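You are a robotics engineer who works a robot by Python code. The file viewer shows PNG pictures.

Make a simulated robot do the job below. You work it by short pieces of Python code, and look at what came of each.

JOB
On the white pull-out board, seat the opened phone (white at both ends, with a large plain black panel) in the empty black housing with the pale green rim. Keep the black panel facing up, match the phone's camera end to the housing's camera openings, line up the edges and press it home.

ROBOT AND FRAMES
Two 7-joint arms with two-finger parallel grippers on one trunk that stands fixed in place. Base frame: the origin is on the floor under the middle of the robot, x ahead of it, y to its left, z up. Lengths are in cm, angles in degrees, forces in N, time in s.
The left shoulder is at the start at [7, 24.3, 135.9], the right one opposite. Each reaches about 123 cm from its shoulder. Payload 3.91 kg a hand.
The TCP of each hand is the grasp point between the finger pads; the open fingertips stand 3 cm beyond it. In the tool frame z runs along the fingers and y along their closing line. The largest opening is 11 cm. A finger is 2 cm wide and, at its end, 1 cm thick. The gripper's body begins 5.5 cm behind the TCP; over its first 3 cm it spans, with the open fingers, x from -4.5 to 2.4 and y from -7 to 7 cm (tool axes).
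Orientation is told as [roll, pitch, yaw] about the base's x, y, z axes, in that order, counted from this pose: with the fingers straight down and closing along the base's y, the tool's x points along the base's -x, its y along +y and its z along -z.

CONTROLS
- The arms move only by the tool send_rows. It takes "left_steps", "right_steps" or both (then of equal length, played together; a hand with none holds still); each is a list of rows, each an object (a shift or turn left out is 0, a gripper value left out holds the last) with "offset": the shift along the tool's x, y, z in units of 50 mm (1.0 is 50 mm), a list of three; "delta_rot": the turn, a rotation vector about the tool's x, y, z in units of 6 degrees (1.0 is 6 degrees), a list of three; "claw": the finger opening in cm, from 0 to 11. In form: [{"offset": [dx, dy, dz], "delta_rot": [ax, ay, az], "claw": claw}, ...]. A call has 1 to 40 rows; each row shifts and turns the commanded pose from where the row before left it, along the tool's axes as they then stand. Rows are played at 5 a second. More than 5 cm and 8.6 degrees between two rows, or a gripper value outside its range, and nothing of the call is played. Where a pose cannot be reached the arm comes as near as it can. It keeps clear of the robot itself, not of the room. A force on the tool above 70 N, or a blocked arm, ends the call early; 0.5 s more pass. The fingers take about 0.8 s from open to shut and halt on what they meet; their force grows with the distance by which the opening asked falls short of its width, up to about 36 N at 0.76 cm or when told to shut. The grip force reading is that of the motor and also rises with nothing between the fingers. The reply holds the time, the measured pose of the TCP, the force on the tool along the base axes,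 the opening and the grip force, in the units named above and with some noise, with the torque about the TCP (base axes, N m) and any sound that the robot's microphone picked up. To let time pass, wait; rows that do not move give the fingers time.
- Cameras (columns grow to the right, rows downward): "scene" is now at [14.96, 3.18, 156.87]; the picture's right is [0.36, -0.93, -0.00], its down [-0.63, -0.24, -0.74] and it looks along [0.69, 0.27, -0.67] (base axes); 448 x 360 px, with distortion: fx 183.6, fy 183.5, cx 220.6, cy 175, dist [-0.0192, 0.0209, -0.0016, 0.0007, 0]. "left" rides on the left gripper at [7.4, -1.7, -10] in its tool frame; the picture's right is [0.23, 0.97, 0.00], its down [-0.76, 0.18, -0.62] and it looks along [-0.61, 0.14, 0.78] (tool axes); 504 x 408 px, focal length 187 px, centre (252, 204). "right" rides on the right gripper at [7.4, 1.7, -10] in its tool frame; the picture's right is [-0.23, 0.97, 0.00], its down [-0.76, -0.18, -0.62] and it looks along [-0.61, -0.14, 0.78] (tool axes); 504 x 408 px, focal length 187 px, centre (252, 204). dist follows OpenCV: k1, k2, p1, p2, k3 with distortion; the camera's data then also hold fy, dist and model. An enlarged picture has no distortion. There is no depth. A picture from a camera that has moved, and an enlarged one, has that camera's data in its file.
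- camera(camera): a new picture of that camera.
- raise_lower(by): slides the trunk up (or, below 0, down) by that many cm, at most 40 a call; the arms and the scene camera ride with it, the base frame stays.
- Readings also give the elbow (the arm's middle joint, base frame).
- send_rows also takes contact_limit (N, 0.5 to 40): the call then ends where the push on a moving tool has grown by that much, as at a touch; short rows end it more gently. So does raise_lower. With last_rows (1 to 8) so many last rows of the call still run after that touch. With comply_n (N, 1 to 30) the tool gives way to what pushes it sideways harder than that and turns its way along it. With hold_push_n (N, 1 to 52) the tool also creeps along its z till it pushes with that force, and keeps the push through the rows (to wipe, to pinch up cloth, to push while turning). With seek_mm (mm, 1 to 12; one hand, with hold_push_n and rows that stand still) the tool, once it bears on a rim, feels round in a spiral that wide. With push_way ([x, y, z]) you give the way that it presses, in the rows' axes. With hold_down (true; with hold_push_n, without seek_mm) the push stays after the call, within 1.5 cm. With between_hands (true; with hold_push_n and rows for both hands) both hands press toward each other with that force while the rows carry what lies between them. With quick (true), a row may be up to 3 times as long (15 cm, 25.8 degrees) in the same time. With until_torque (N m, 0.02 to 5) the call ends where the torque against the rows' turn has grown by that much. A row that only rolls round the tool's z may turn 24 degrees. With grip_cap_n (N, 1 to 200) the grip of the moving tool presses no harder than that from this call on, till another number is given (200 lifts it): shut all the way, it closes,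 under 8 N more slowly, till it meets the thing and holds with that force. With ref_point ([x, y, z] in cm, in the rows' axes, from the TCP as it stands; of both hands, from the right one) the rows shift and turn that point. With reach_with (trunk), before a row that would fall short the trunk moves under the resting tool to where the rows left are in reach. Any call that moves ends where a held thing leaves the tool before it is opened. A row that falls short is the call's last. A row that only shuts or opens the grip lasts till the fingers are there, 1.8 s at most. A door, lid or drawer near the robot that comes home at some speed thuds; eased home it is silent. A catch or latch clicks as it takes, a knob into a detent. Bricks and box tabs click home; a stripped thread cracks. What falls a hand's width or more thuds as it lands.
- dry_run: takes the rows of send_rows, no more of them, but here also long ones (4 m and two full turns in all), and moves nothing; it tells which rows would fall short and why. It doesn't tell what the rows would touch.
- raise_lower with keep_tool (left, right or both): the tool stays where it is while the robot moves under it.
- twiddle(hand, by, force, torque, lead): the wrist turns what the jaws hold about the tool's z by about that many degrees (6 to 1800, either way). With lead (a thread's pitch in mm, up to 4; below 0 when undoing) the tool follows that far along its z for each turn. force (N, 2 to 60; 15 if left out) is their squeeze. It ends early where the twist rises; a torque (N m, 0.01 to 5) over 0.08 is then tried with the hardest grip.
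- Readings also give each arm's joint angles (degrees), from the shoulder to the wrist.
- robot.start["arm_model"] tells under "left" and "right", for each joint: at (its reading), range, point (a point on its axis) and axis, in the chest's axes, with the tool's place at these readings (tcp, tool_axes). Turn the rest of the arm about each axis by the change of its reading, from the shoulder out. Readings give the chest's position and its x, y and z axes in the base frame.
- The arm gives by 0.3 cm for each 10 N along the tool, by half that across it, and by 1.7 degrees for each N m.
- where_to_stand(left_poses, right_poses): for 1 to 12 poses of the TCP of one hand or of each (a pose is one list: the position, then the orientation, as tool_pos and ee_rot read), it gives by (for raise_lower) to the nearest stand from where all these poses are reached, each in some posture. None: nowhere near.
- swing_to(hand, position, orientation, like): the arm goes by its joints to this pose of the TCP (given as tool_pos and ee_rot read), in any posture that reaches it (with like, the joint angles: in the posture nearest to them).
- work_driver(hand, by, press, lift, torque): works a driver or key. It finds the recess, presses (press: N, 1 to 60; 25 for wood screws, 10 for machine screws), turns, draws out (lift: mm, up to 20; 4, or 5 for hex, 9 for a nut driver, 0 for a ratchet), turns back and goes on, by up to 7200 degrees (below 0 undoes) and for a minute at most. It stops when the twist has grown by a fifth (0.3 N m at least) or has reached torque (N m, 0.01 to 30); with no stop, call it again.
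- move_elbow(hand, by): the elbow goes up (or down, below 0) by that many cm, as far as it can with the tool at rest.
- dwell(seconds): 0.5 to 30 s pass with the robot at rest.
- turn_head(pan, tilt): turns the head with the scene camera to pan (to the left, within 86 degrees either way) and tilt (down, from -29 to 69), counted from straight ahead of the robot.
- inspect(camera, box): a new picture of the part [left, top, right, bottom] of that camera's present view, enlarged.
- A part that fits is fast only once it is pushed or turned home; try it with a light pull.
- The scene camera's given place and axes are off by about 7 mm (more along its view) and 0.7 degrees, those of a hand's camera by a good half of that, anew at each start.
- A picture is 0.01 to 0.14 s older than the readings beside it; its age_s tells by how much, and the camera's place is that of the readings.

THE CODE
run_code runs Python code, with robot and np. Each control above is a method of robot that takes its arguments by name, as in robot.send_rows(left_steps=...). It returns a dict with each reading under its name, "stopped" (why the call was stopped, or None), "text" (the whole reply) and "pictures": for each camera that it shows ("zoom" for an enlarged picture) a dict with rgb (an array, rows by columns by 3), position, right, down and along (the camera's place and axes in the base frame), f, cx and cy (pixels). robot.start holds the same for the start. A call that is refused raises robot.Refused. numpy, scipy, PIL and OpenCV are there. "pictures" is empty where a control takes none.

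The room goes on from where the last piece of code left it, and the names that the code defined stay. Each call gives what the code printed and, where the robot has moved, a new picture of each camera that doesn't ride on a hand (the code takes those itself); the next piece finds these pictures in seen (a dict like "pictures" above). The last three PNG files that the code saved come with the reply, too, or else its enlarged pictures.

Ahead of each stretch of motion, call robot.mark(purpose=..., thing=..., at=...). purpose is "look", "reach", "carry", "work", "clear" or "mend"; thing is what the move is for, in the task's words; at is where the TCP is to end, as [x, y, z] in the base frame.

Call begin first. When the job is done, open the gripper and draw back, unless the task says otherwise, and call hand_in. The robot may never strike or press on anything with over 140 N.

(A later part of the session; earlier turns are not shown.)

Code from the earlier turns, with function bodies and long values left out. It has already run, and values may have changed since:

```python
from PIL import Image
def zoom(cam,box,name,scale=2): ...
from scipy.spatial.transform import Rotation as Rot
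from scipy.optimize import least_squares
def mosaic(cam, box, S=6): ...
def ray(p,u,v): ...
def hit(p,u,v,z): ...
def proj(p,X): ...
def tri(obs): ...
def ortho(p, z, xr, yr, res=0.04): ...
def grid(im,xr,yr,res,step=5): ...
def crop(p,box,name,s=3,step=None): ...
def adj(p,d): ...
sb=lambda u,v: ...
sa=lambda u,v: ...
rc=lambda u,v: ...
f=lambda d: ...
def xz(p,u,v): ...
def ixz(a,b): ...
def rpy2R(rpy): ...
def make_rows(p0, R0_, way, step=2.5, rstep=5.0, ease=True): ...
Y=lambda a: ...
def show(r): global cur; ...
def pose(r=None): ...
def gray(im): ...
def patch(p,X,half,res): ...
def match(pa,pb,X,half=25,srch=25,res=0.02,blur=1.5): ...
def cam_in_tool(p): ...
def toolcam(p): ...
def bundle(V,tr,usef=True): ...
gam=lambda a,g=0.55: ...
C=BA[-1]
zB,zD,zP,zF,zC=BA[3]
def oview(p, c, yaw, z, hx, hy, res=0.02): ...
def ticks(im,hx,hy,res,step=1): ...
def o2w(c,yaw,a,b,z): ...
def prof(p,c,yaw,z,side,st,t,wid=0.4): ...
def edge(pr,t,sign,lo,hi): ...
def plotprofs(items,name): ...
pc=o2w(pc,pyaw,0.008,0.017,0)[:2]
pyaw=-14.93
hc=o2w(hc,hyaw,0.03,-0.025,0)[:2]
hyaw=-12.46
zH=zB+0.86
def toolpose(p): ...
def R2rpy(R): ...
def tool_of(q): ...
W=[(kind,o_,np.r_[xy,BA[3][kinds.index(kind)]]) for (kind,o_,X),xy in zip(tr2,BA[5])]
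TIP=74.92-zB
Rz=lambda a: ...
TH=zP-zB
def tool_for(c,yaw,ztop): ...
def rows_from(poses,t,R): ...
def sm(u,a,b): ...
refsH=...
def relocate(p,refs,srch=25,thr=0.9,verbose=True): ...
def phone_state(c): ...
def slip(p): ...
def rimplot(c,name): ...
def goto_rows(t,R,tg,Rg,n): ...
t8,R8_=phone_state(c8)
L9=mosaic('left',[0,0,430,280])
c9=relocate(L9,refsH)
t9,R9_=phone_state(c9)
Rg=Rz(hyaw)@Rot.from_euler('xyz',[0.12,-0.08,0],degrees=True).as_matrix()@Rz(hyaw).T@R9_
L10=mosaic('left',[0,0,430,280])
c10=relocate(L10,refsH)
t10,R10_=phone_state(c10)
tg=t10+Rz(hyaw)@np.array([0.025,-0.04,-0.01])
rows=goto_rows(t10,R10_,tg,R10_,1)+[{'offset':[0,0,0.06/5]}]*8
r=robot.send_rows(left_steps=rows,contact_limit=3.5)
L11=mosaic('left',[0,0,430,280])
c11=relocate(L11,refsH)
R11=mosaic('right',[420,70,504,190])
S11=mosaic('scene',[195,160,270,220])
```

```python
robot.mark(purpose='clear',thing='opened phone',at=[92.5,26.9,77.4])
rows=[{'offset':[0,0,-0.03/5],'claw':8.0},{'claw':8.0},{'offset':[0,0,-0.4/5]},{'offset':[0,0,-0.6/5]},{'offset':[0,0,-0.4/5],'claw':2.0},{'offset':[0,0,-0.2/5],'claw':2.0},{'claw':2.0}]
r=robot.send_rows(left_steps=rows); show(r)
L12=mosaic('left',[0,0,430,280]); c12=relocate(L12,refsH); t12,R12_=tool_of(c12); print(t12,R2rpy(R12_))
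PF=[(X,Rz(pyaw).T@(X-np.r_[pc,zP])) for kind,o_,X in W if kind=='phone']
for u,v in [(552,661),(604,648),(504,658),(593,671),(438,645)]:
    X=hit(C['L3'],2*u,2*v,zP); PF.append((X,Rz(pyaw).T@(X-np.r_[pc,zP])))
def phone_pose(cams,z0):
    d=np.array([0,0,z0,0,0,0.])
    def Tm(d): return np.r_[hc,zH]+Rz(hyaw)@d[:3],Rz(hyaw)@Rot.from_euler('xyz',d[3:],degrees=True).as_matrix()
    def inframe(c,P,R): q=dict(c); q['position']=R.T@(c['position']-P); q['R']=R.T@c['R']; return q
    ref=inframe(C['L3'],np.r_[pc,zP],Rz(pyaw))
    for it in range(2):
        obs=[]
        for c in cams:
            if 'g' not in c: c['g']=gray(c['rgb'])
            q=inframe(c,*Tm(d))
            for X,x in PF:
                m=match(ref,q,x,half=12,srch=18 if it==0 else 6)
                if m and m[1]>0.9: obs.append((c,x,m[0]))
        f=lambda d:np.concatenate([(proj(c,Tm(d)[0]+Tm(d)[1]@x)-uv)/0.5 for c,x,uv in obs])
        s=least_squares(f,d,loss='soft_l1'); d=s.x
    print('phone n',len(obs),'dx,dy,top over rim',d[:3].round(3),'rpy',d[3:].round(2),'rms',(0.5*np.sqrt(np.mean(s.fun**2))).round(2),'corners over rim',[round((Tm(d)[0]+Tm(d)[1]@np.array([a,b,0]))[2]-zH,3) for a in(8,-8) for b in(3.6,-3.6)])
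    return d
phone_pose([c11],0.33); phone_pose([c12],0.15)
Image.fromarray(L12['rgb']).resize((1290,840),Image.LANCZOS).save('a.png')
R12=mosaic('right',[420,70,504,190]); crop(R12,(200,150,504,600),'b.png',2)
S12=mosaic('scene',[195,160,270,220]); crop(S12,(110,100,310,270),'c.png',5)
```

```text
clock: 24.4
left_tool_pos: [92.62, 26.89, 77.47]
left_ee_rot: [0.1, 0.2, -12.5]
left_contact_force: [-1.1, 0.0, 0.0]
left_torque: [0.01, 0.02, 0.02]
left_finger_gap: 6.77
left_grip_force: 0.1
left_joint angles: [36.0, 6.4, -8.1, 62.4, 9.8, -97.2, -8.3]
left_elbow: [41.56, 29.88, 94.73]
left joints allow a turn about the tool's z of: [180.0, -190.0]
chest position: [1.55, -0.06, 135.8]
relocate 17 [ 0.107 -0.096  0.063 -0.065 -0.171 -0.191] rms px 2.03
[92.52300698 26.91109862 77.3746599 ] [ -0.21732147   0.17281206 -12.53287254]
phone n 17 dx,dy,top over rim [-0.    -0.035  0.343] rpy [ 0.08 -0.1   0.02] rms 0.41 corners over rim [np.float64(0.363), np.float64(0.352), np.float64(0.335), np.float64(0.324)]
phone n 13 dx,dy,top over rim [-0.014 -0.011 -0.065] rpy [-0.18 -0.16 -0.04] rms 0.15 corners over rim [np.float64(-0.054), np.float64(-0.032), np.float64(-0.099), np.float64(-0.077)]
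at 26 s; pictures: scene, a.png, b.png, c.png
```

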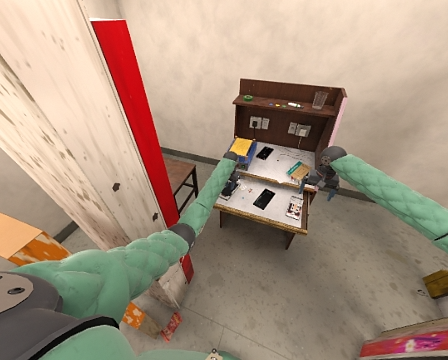

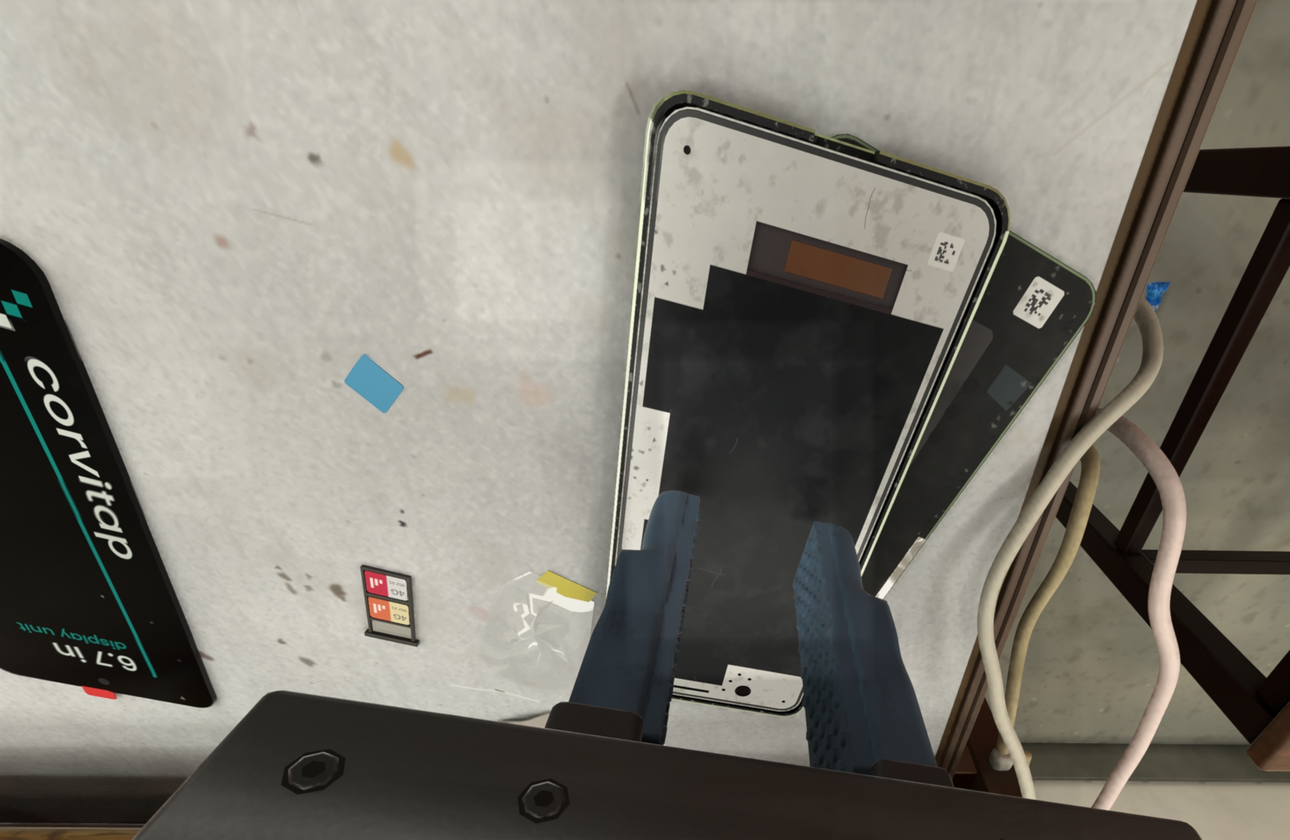

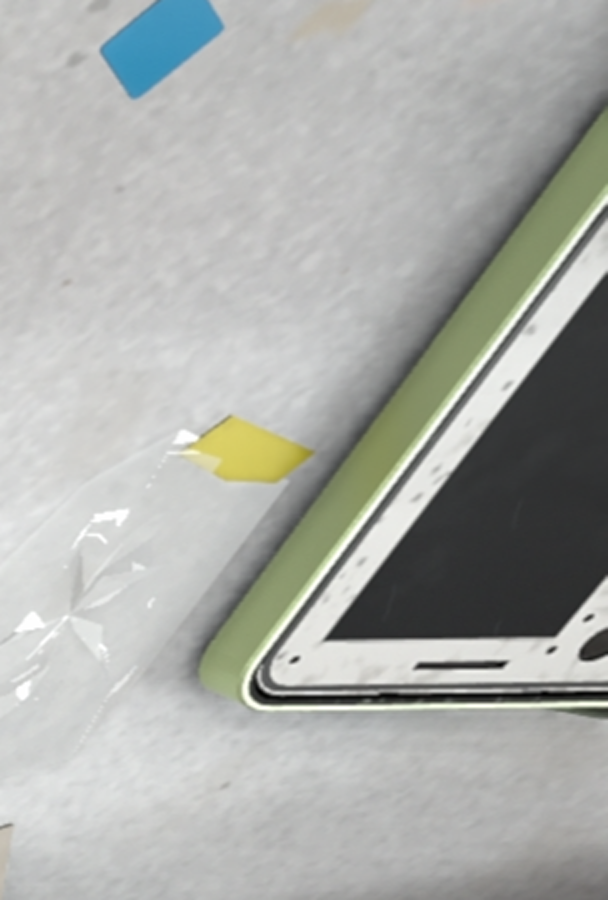

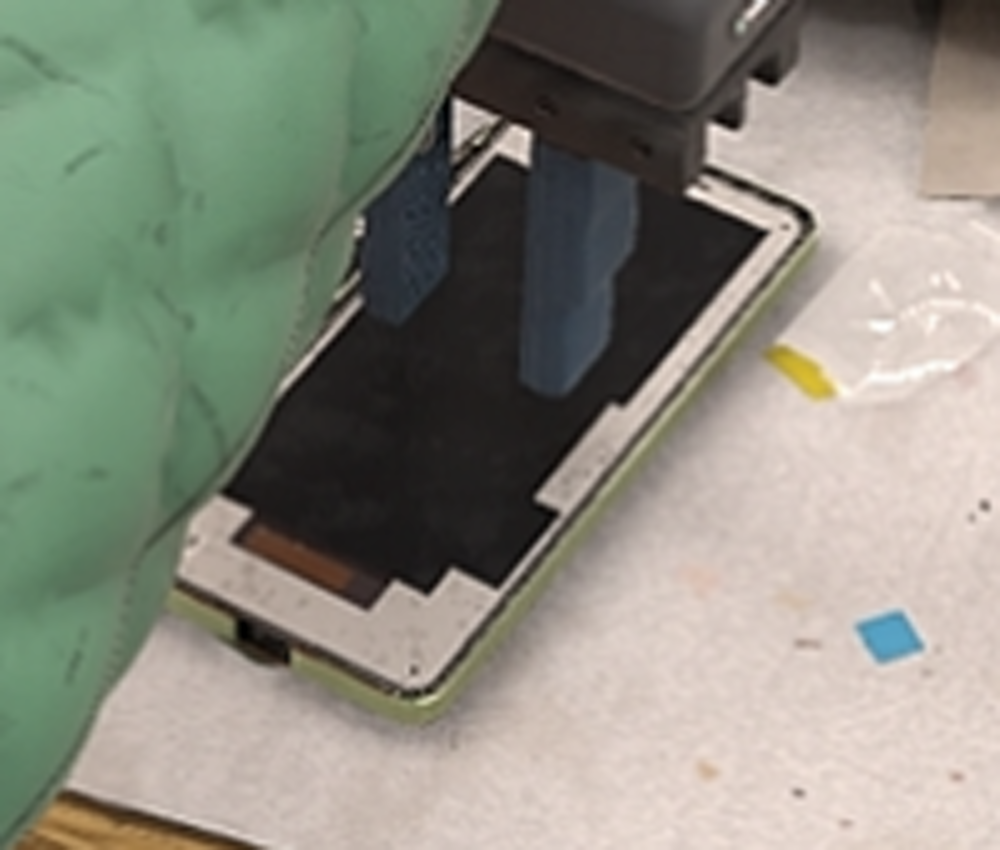

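```python
robot.mark(purpose='work',thing='opened phone',at=[92.6,26.95,75.7])
tg=np.r_[hc[0],hc[1]+0.05,zH+TIP+0.15]
r=robot.send_rows(left_steps=goto_rows(t12,R12_,tg,R12_,3),contact_limit=5); show(r)
r=robot.send_rows(left_steps=[{}]*10,hold_push_n=22); show(r)
L13=mosaic('left',[0,0,430,280]); c13=relocate(L13,refsH); t13,R13_=tool_of(c13); print(t13,R2rpy(R13_),'tips over rim',t13[2]-TIP-zH)
phone_pose([c13],-0.05)
Image.fromarray(L13['rgb']).resize((1290,840),Image.LANCZOS).save('a.png')
R13=mosaic('right',[420,70,504,190]); crop(R13,(200,150,504,600),'b.png',2)
S13=mosaic('scene',[195,160,270,220]); crop(S13,(110,100,310,270),'c.png',5)
```

```text
clock: 27.6
left_tool_pos: [92.77, 26.82, 76.1]
left_ee_rot: [0.0, 0.2, -12.6]
left_contact_force: [-0.5, -0.1, 0.2]
left_torque: [0.03, 0.0, -0.02]
left_finger_gap: 1.97
left_grip_force: 0.1
left_joint angles: [36.2, 6.4, -8.1, 60.5, 9.8, -95.5, -8.6]
left_elbow: [41.43, 29.46, 94.66]
left joints allow a turn about the tool's z of: [180.0, -200.0]
chest position: [1.56, -0.05, 135.8]
clock: 29.7
left_tool_pos: [92.74, 26.95, 75.72]
left_ee_rot: [0.4, 0.0, -12.5]
left_contact_force: [-4.0, 0.4, 21.7]
left_mean force: [-3.41, 0.48, 18.35]
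left_torque: [0.06, 0.08, 0.01]
left_finger_gap: 1.97
left_grip_force: 0.1
left_joint angles: [36.7, 6.3, -8.2, 59.0, 9.7, -94.4, -8.7]
left_elbow: [42.07, 29.64, 94.88]
left joints allow a turn about the tool's z of: [180.0, -200.0]
chest position: [1.14, -0.23, 135.81]
heard: snap
relocate 13 [-0.106 -0.025 -0.075 -0.053 -0.007  0.027] rms px 3.71
[92.83152321 27.03123111 75.72206198] [  0.32145074  -0.02323009 -12.42292347] tips over rim -0.05793802138445869
phone n 11 dx,dy,top over rim [ 0.106  0.012 -0.046] rpy [ 0.51 -0.07  0.08] rms 0.19 corners over rim [np.float64(-0.005), np.float64(-0.069), np.float64(-0.023), np.float64(-0.087)]
at 30 s; pictures: scene, a.png, b.png, c.png
```

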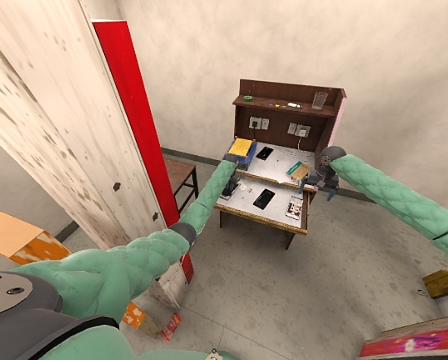

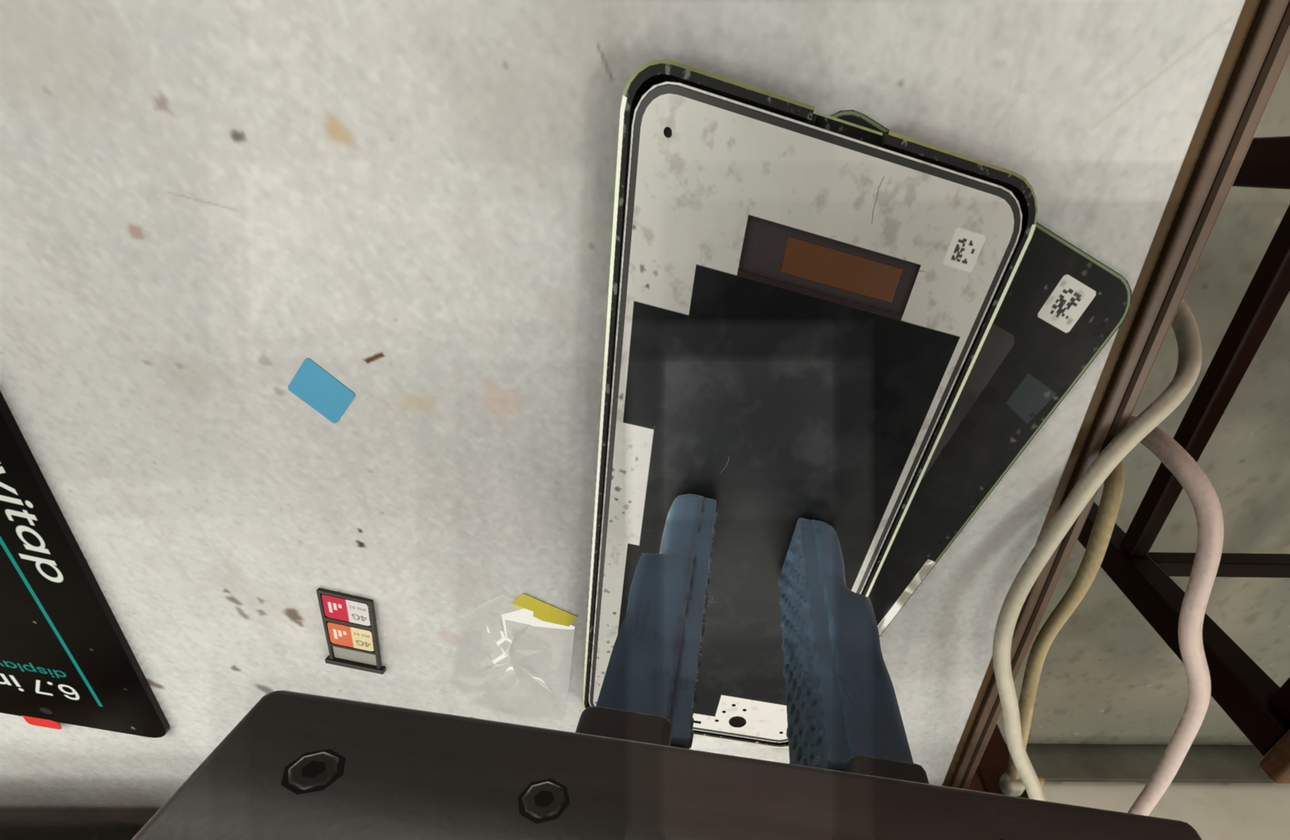

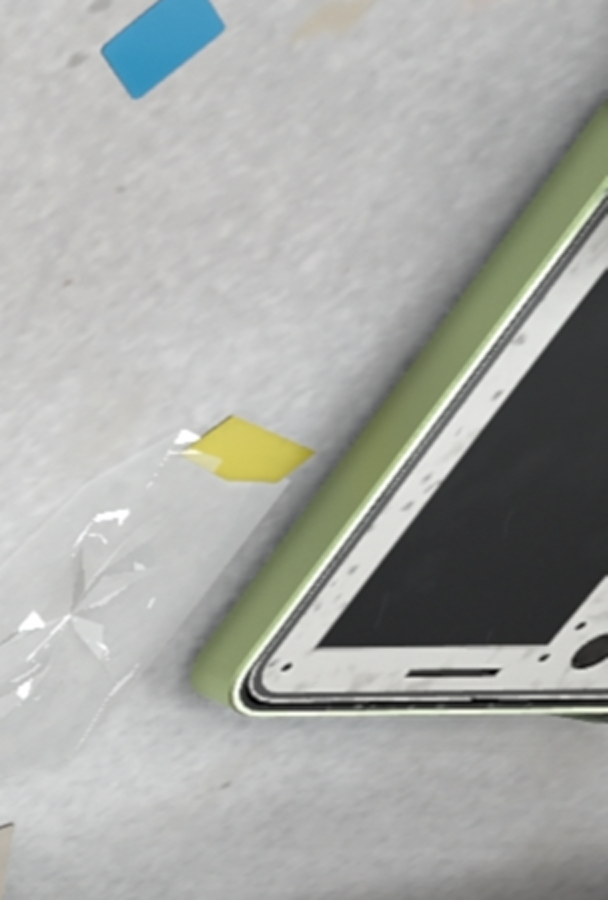

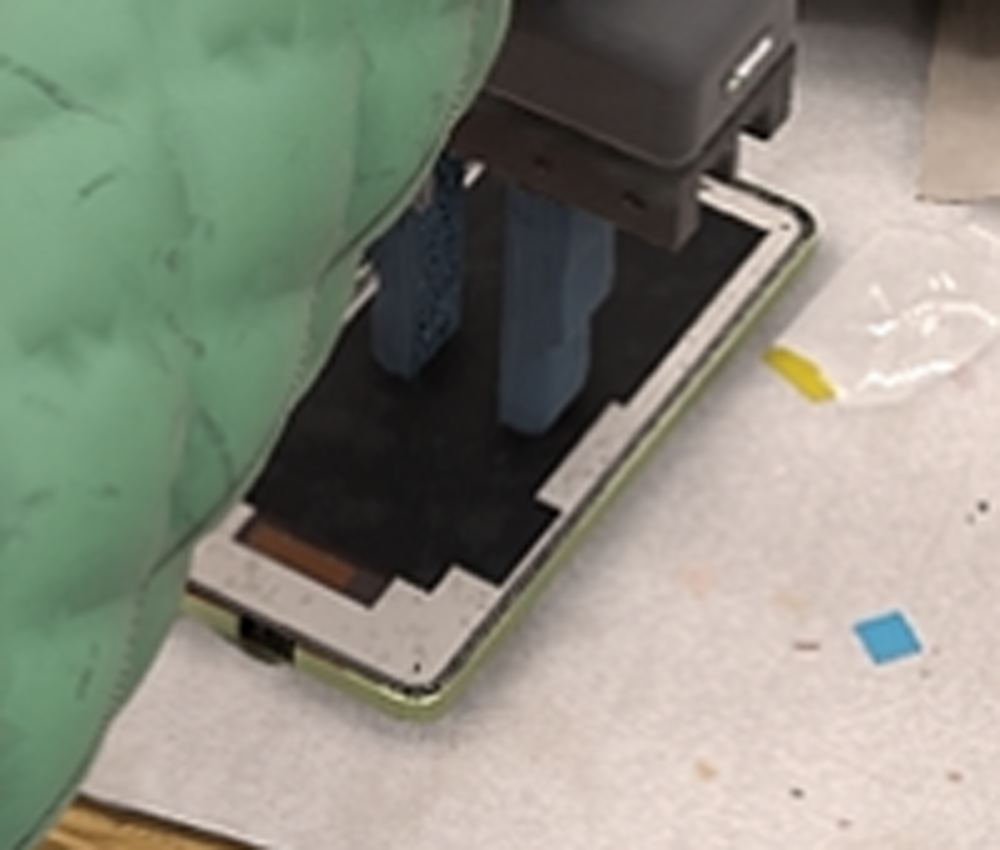

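```python
tg=np.array([85.5,29.0,88.0]); robot.mark(purpose='clear',thing='opened phone',at=tg.tolist())
ps=[]; n=10
for u in np.arange(1,n+1)/n:
    p=t13+(tg-t13)*sm(u,0.3,1); p[2]=t13[2]+(tg[2]-t13[2])*sm(u,0,1); ps.append((p,R13_))
rows=rows_from(ps,t13,R13_)
for w in rows[3:]: w['claw']=11.0
r=robot.send_rows(left_steps=rows,grip_cap_n=200); show(r)
L14=mosaic('left',[0,0,430,280]); c14=relocate(L14,refsH[:-4]); print(tool_of(c14)[0])
R14=mosaic('right',[420,70,504,190])
d=phone_pose([c14],-0.05)
c_=o2w(hc,hyaw,d[0],d[1],0)[:2]
Image.fromarray(gam(ticks(oview(c14,c_,hyaw+d[5],zH,(-9.5,9.5),(-8,8),0.018),(-9.5,9.5),(-8,8),.018),0.8)).save('a.png')
crop(R14,(200,150,504,600),'b.png',2)
S14=mosaic('scene',[200,160,320,240]); crop(S14,(0,0,720,480),'c.png',2)
```

```text
clock: 32.2
left_tool_pos: [85.4, 28.91, 86.98]
left_ee_rot: [0.0, -0.1, -12.4]
left_contact_force: [-0.1, -0.7, 0.1]
left_torque: [-0.03, -0.03, -0.01]
left_finger_gap: 10.96
left_grip_force: 0.0
left_joint angles: [29.9, 9.3, -5.9, 83.3, 12.0, -111.6, -7.3]
left_elbow: [36.45, 32.57, 91.36]
left joints allow a turn about the tool's z of: [190.0, -130.0]
chest position: [1.37, -0.11, 135.69]
relocate 14 [-0.06  -0.03  -0.04  -0.037 -0.036 -0.01 ] rms px 0.1
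[85.33535488 29.08515567 86.98650412]
phone n 17 dx,dy,top over rim [ 0.043 -0.021  0.004] rpy [ 0.06 -0.05  0.04] rms 0.43 corners over rim [np.float64(0.014), np.float64(0.007), np.float64(0.0), np.float64(-0.007)]
at 32 s; pictures: scene, a.png, b.png, c.png
```

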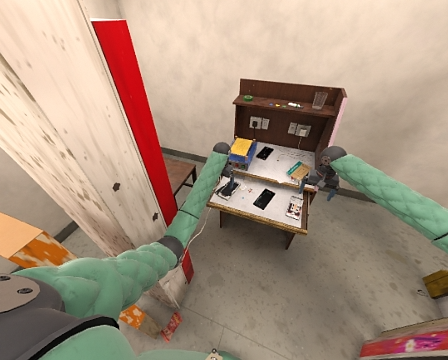

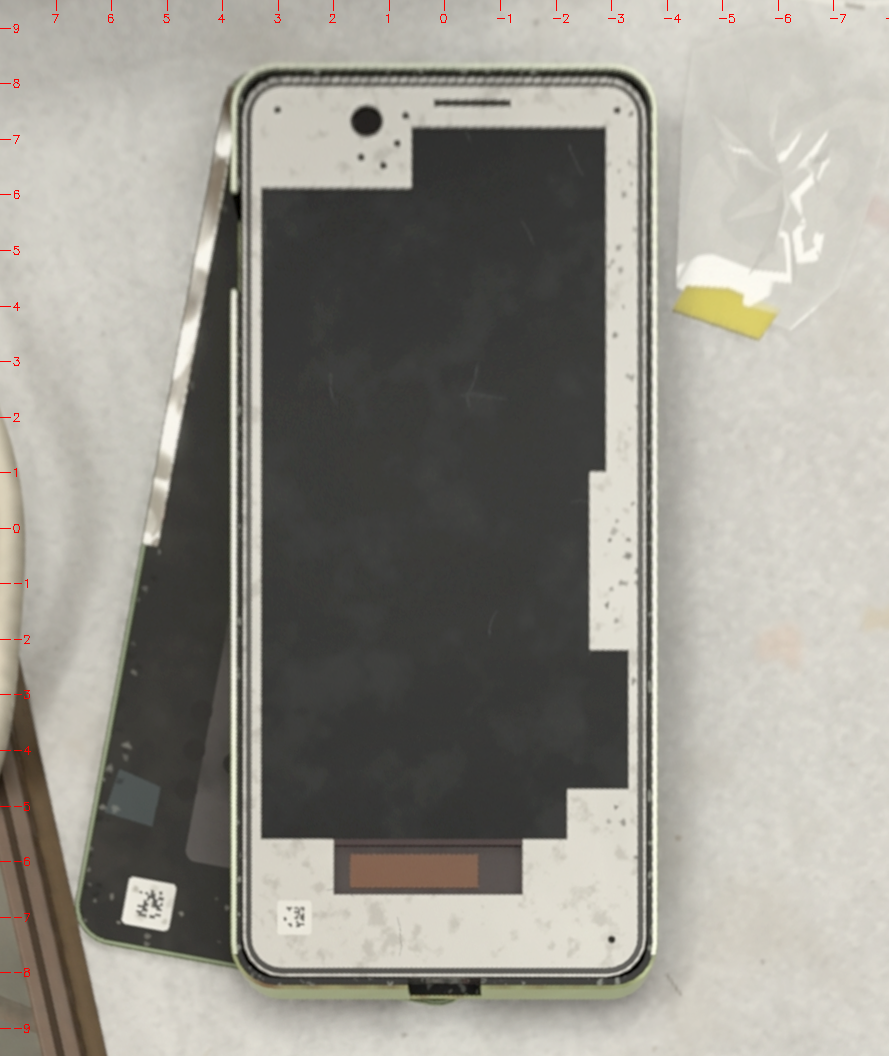

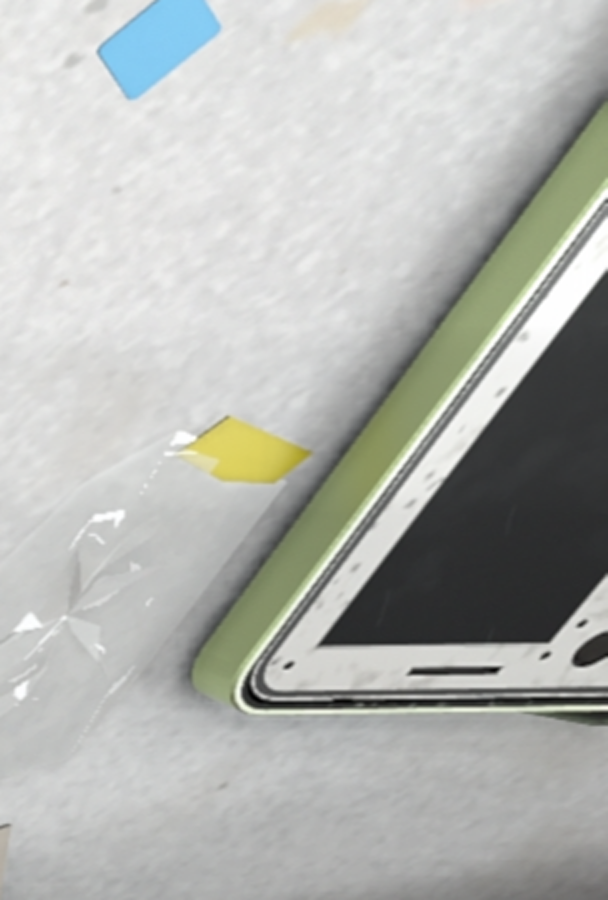

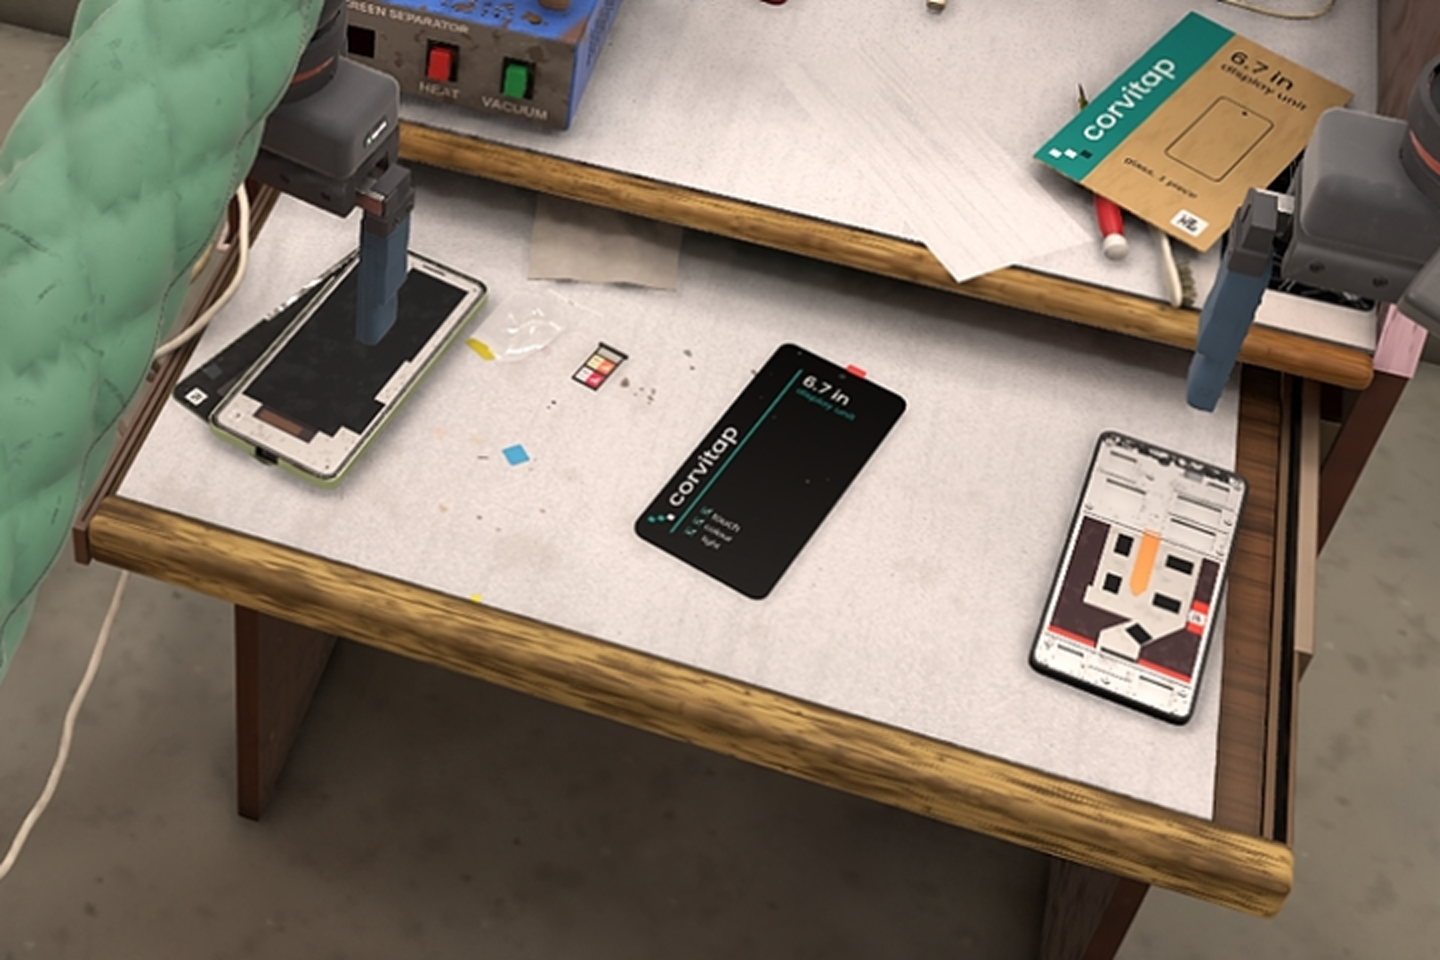

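Request:
hand_in()

```text
Handed in.
```

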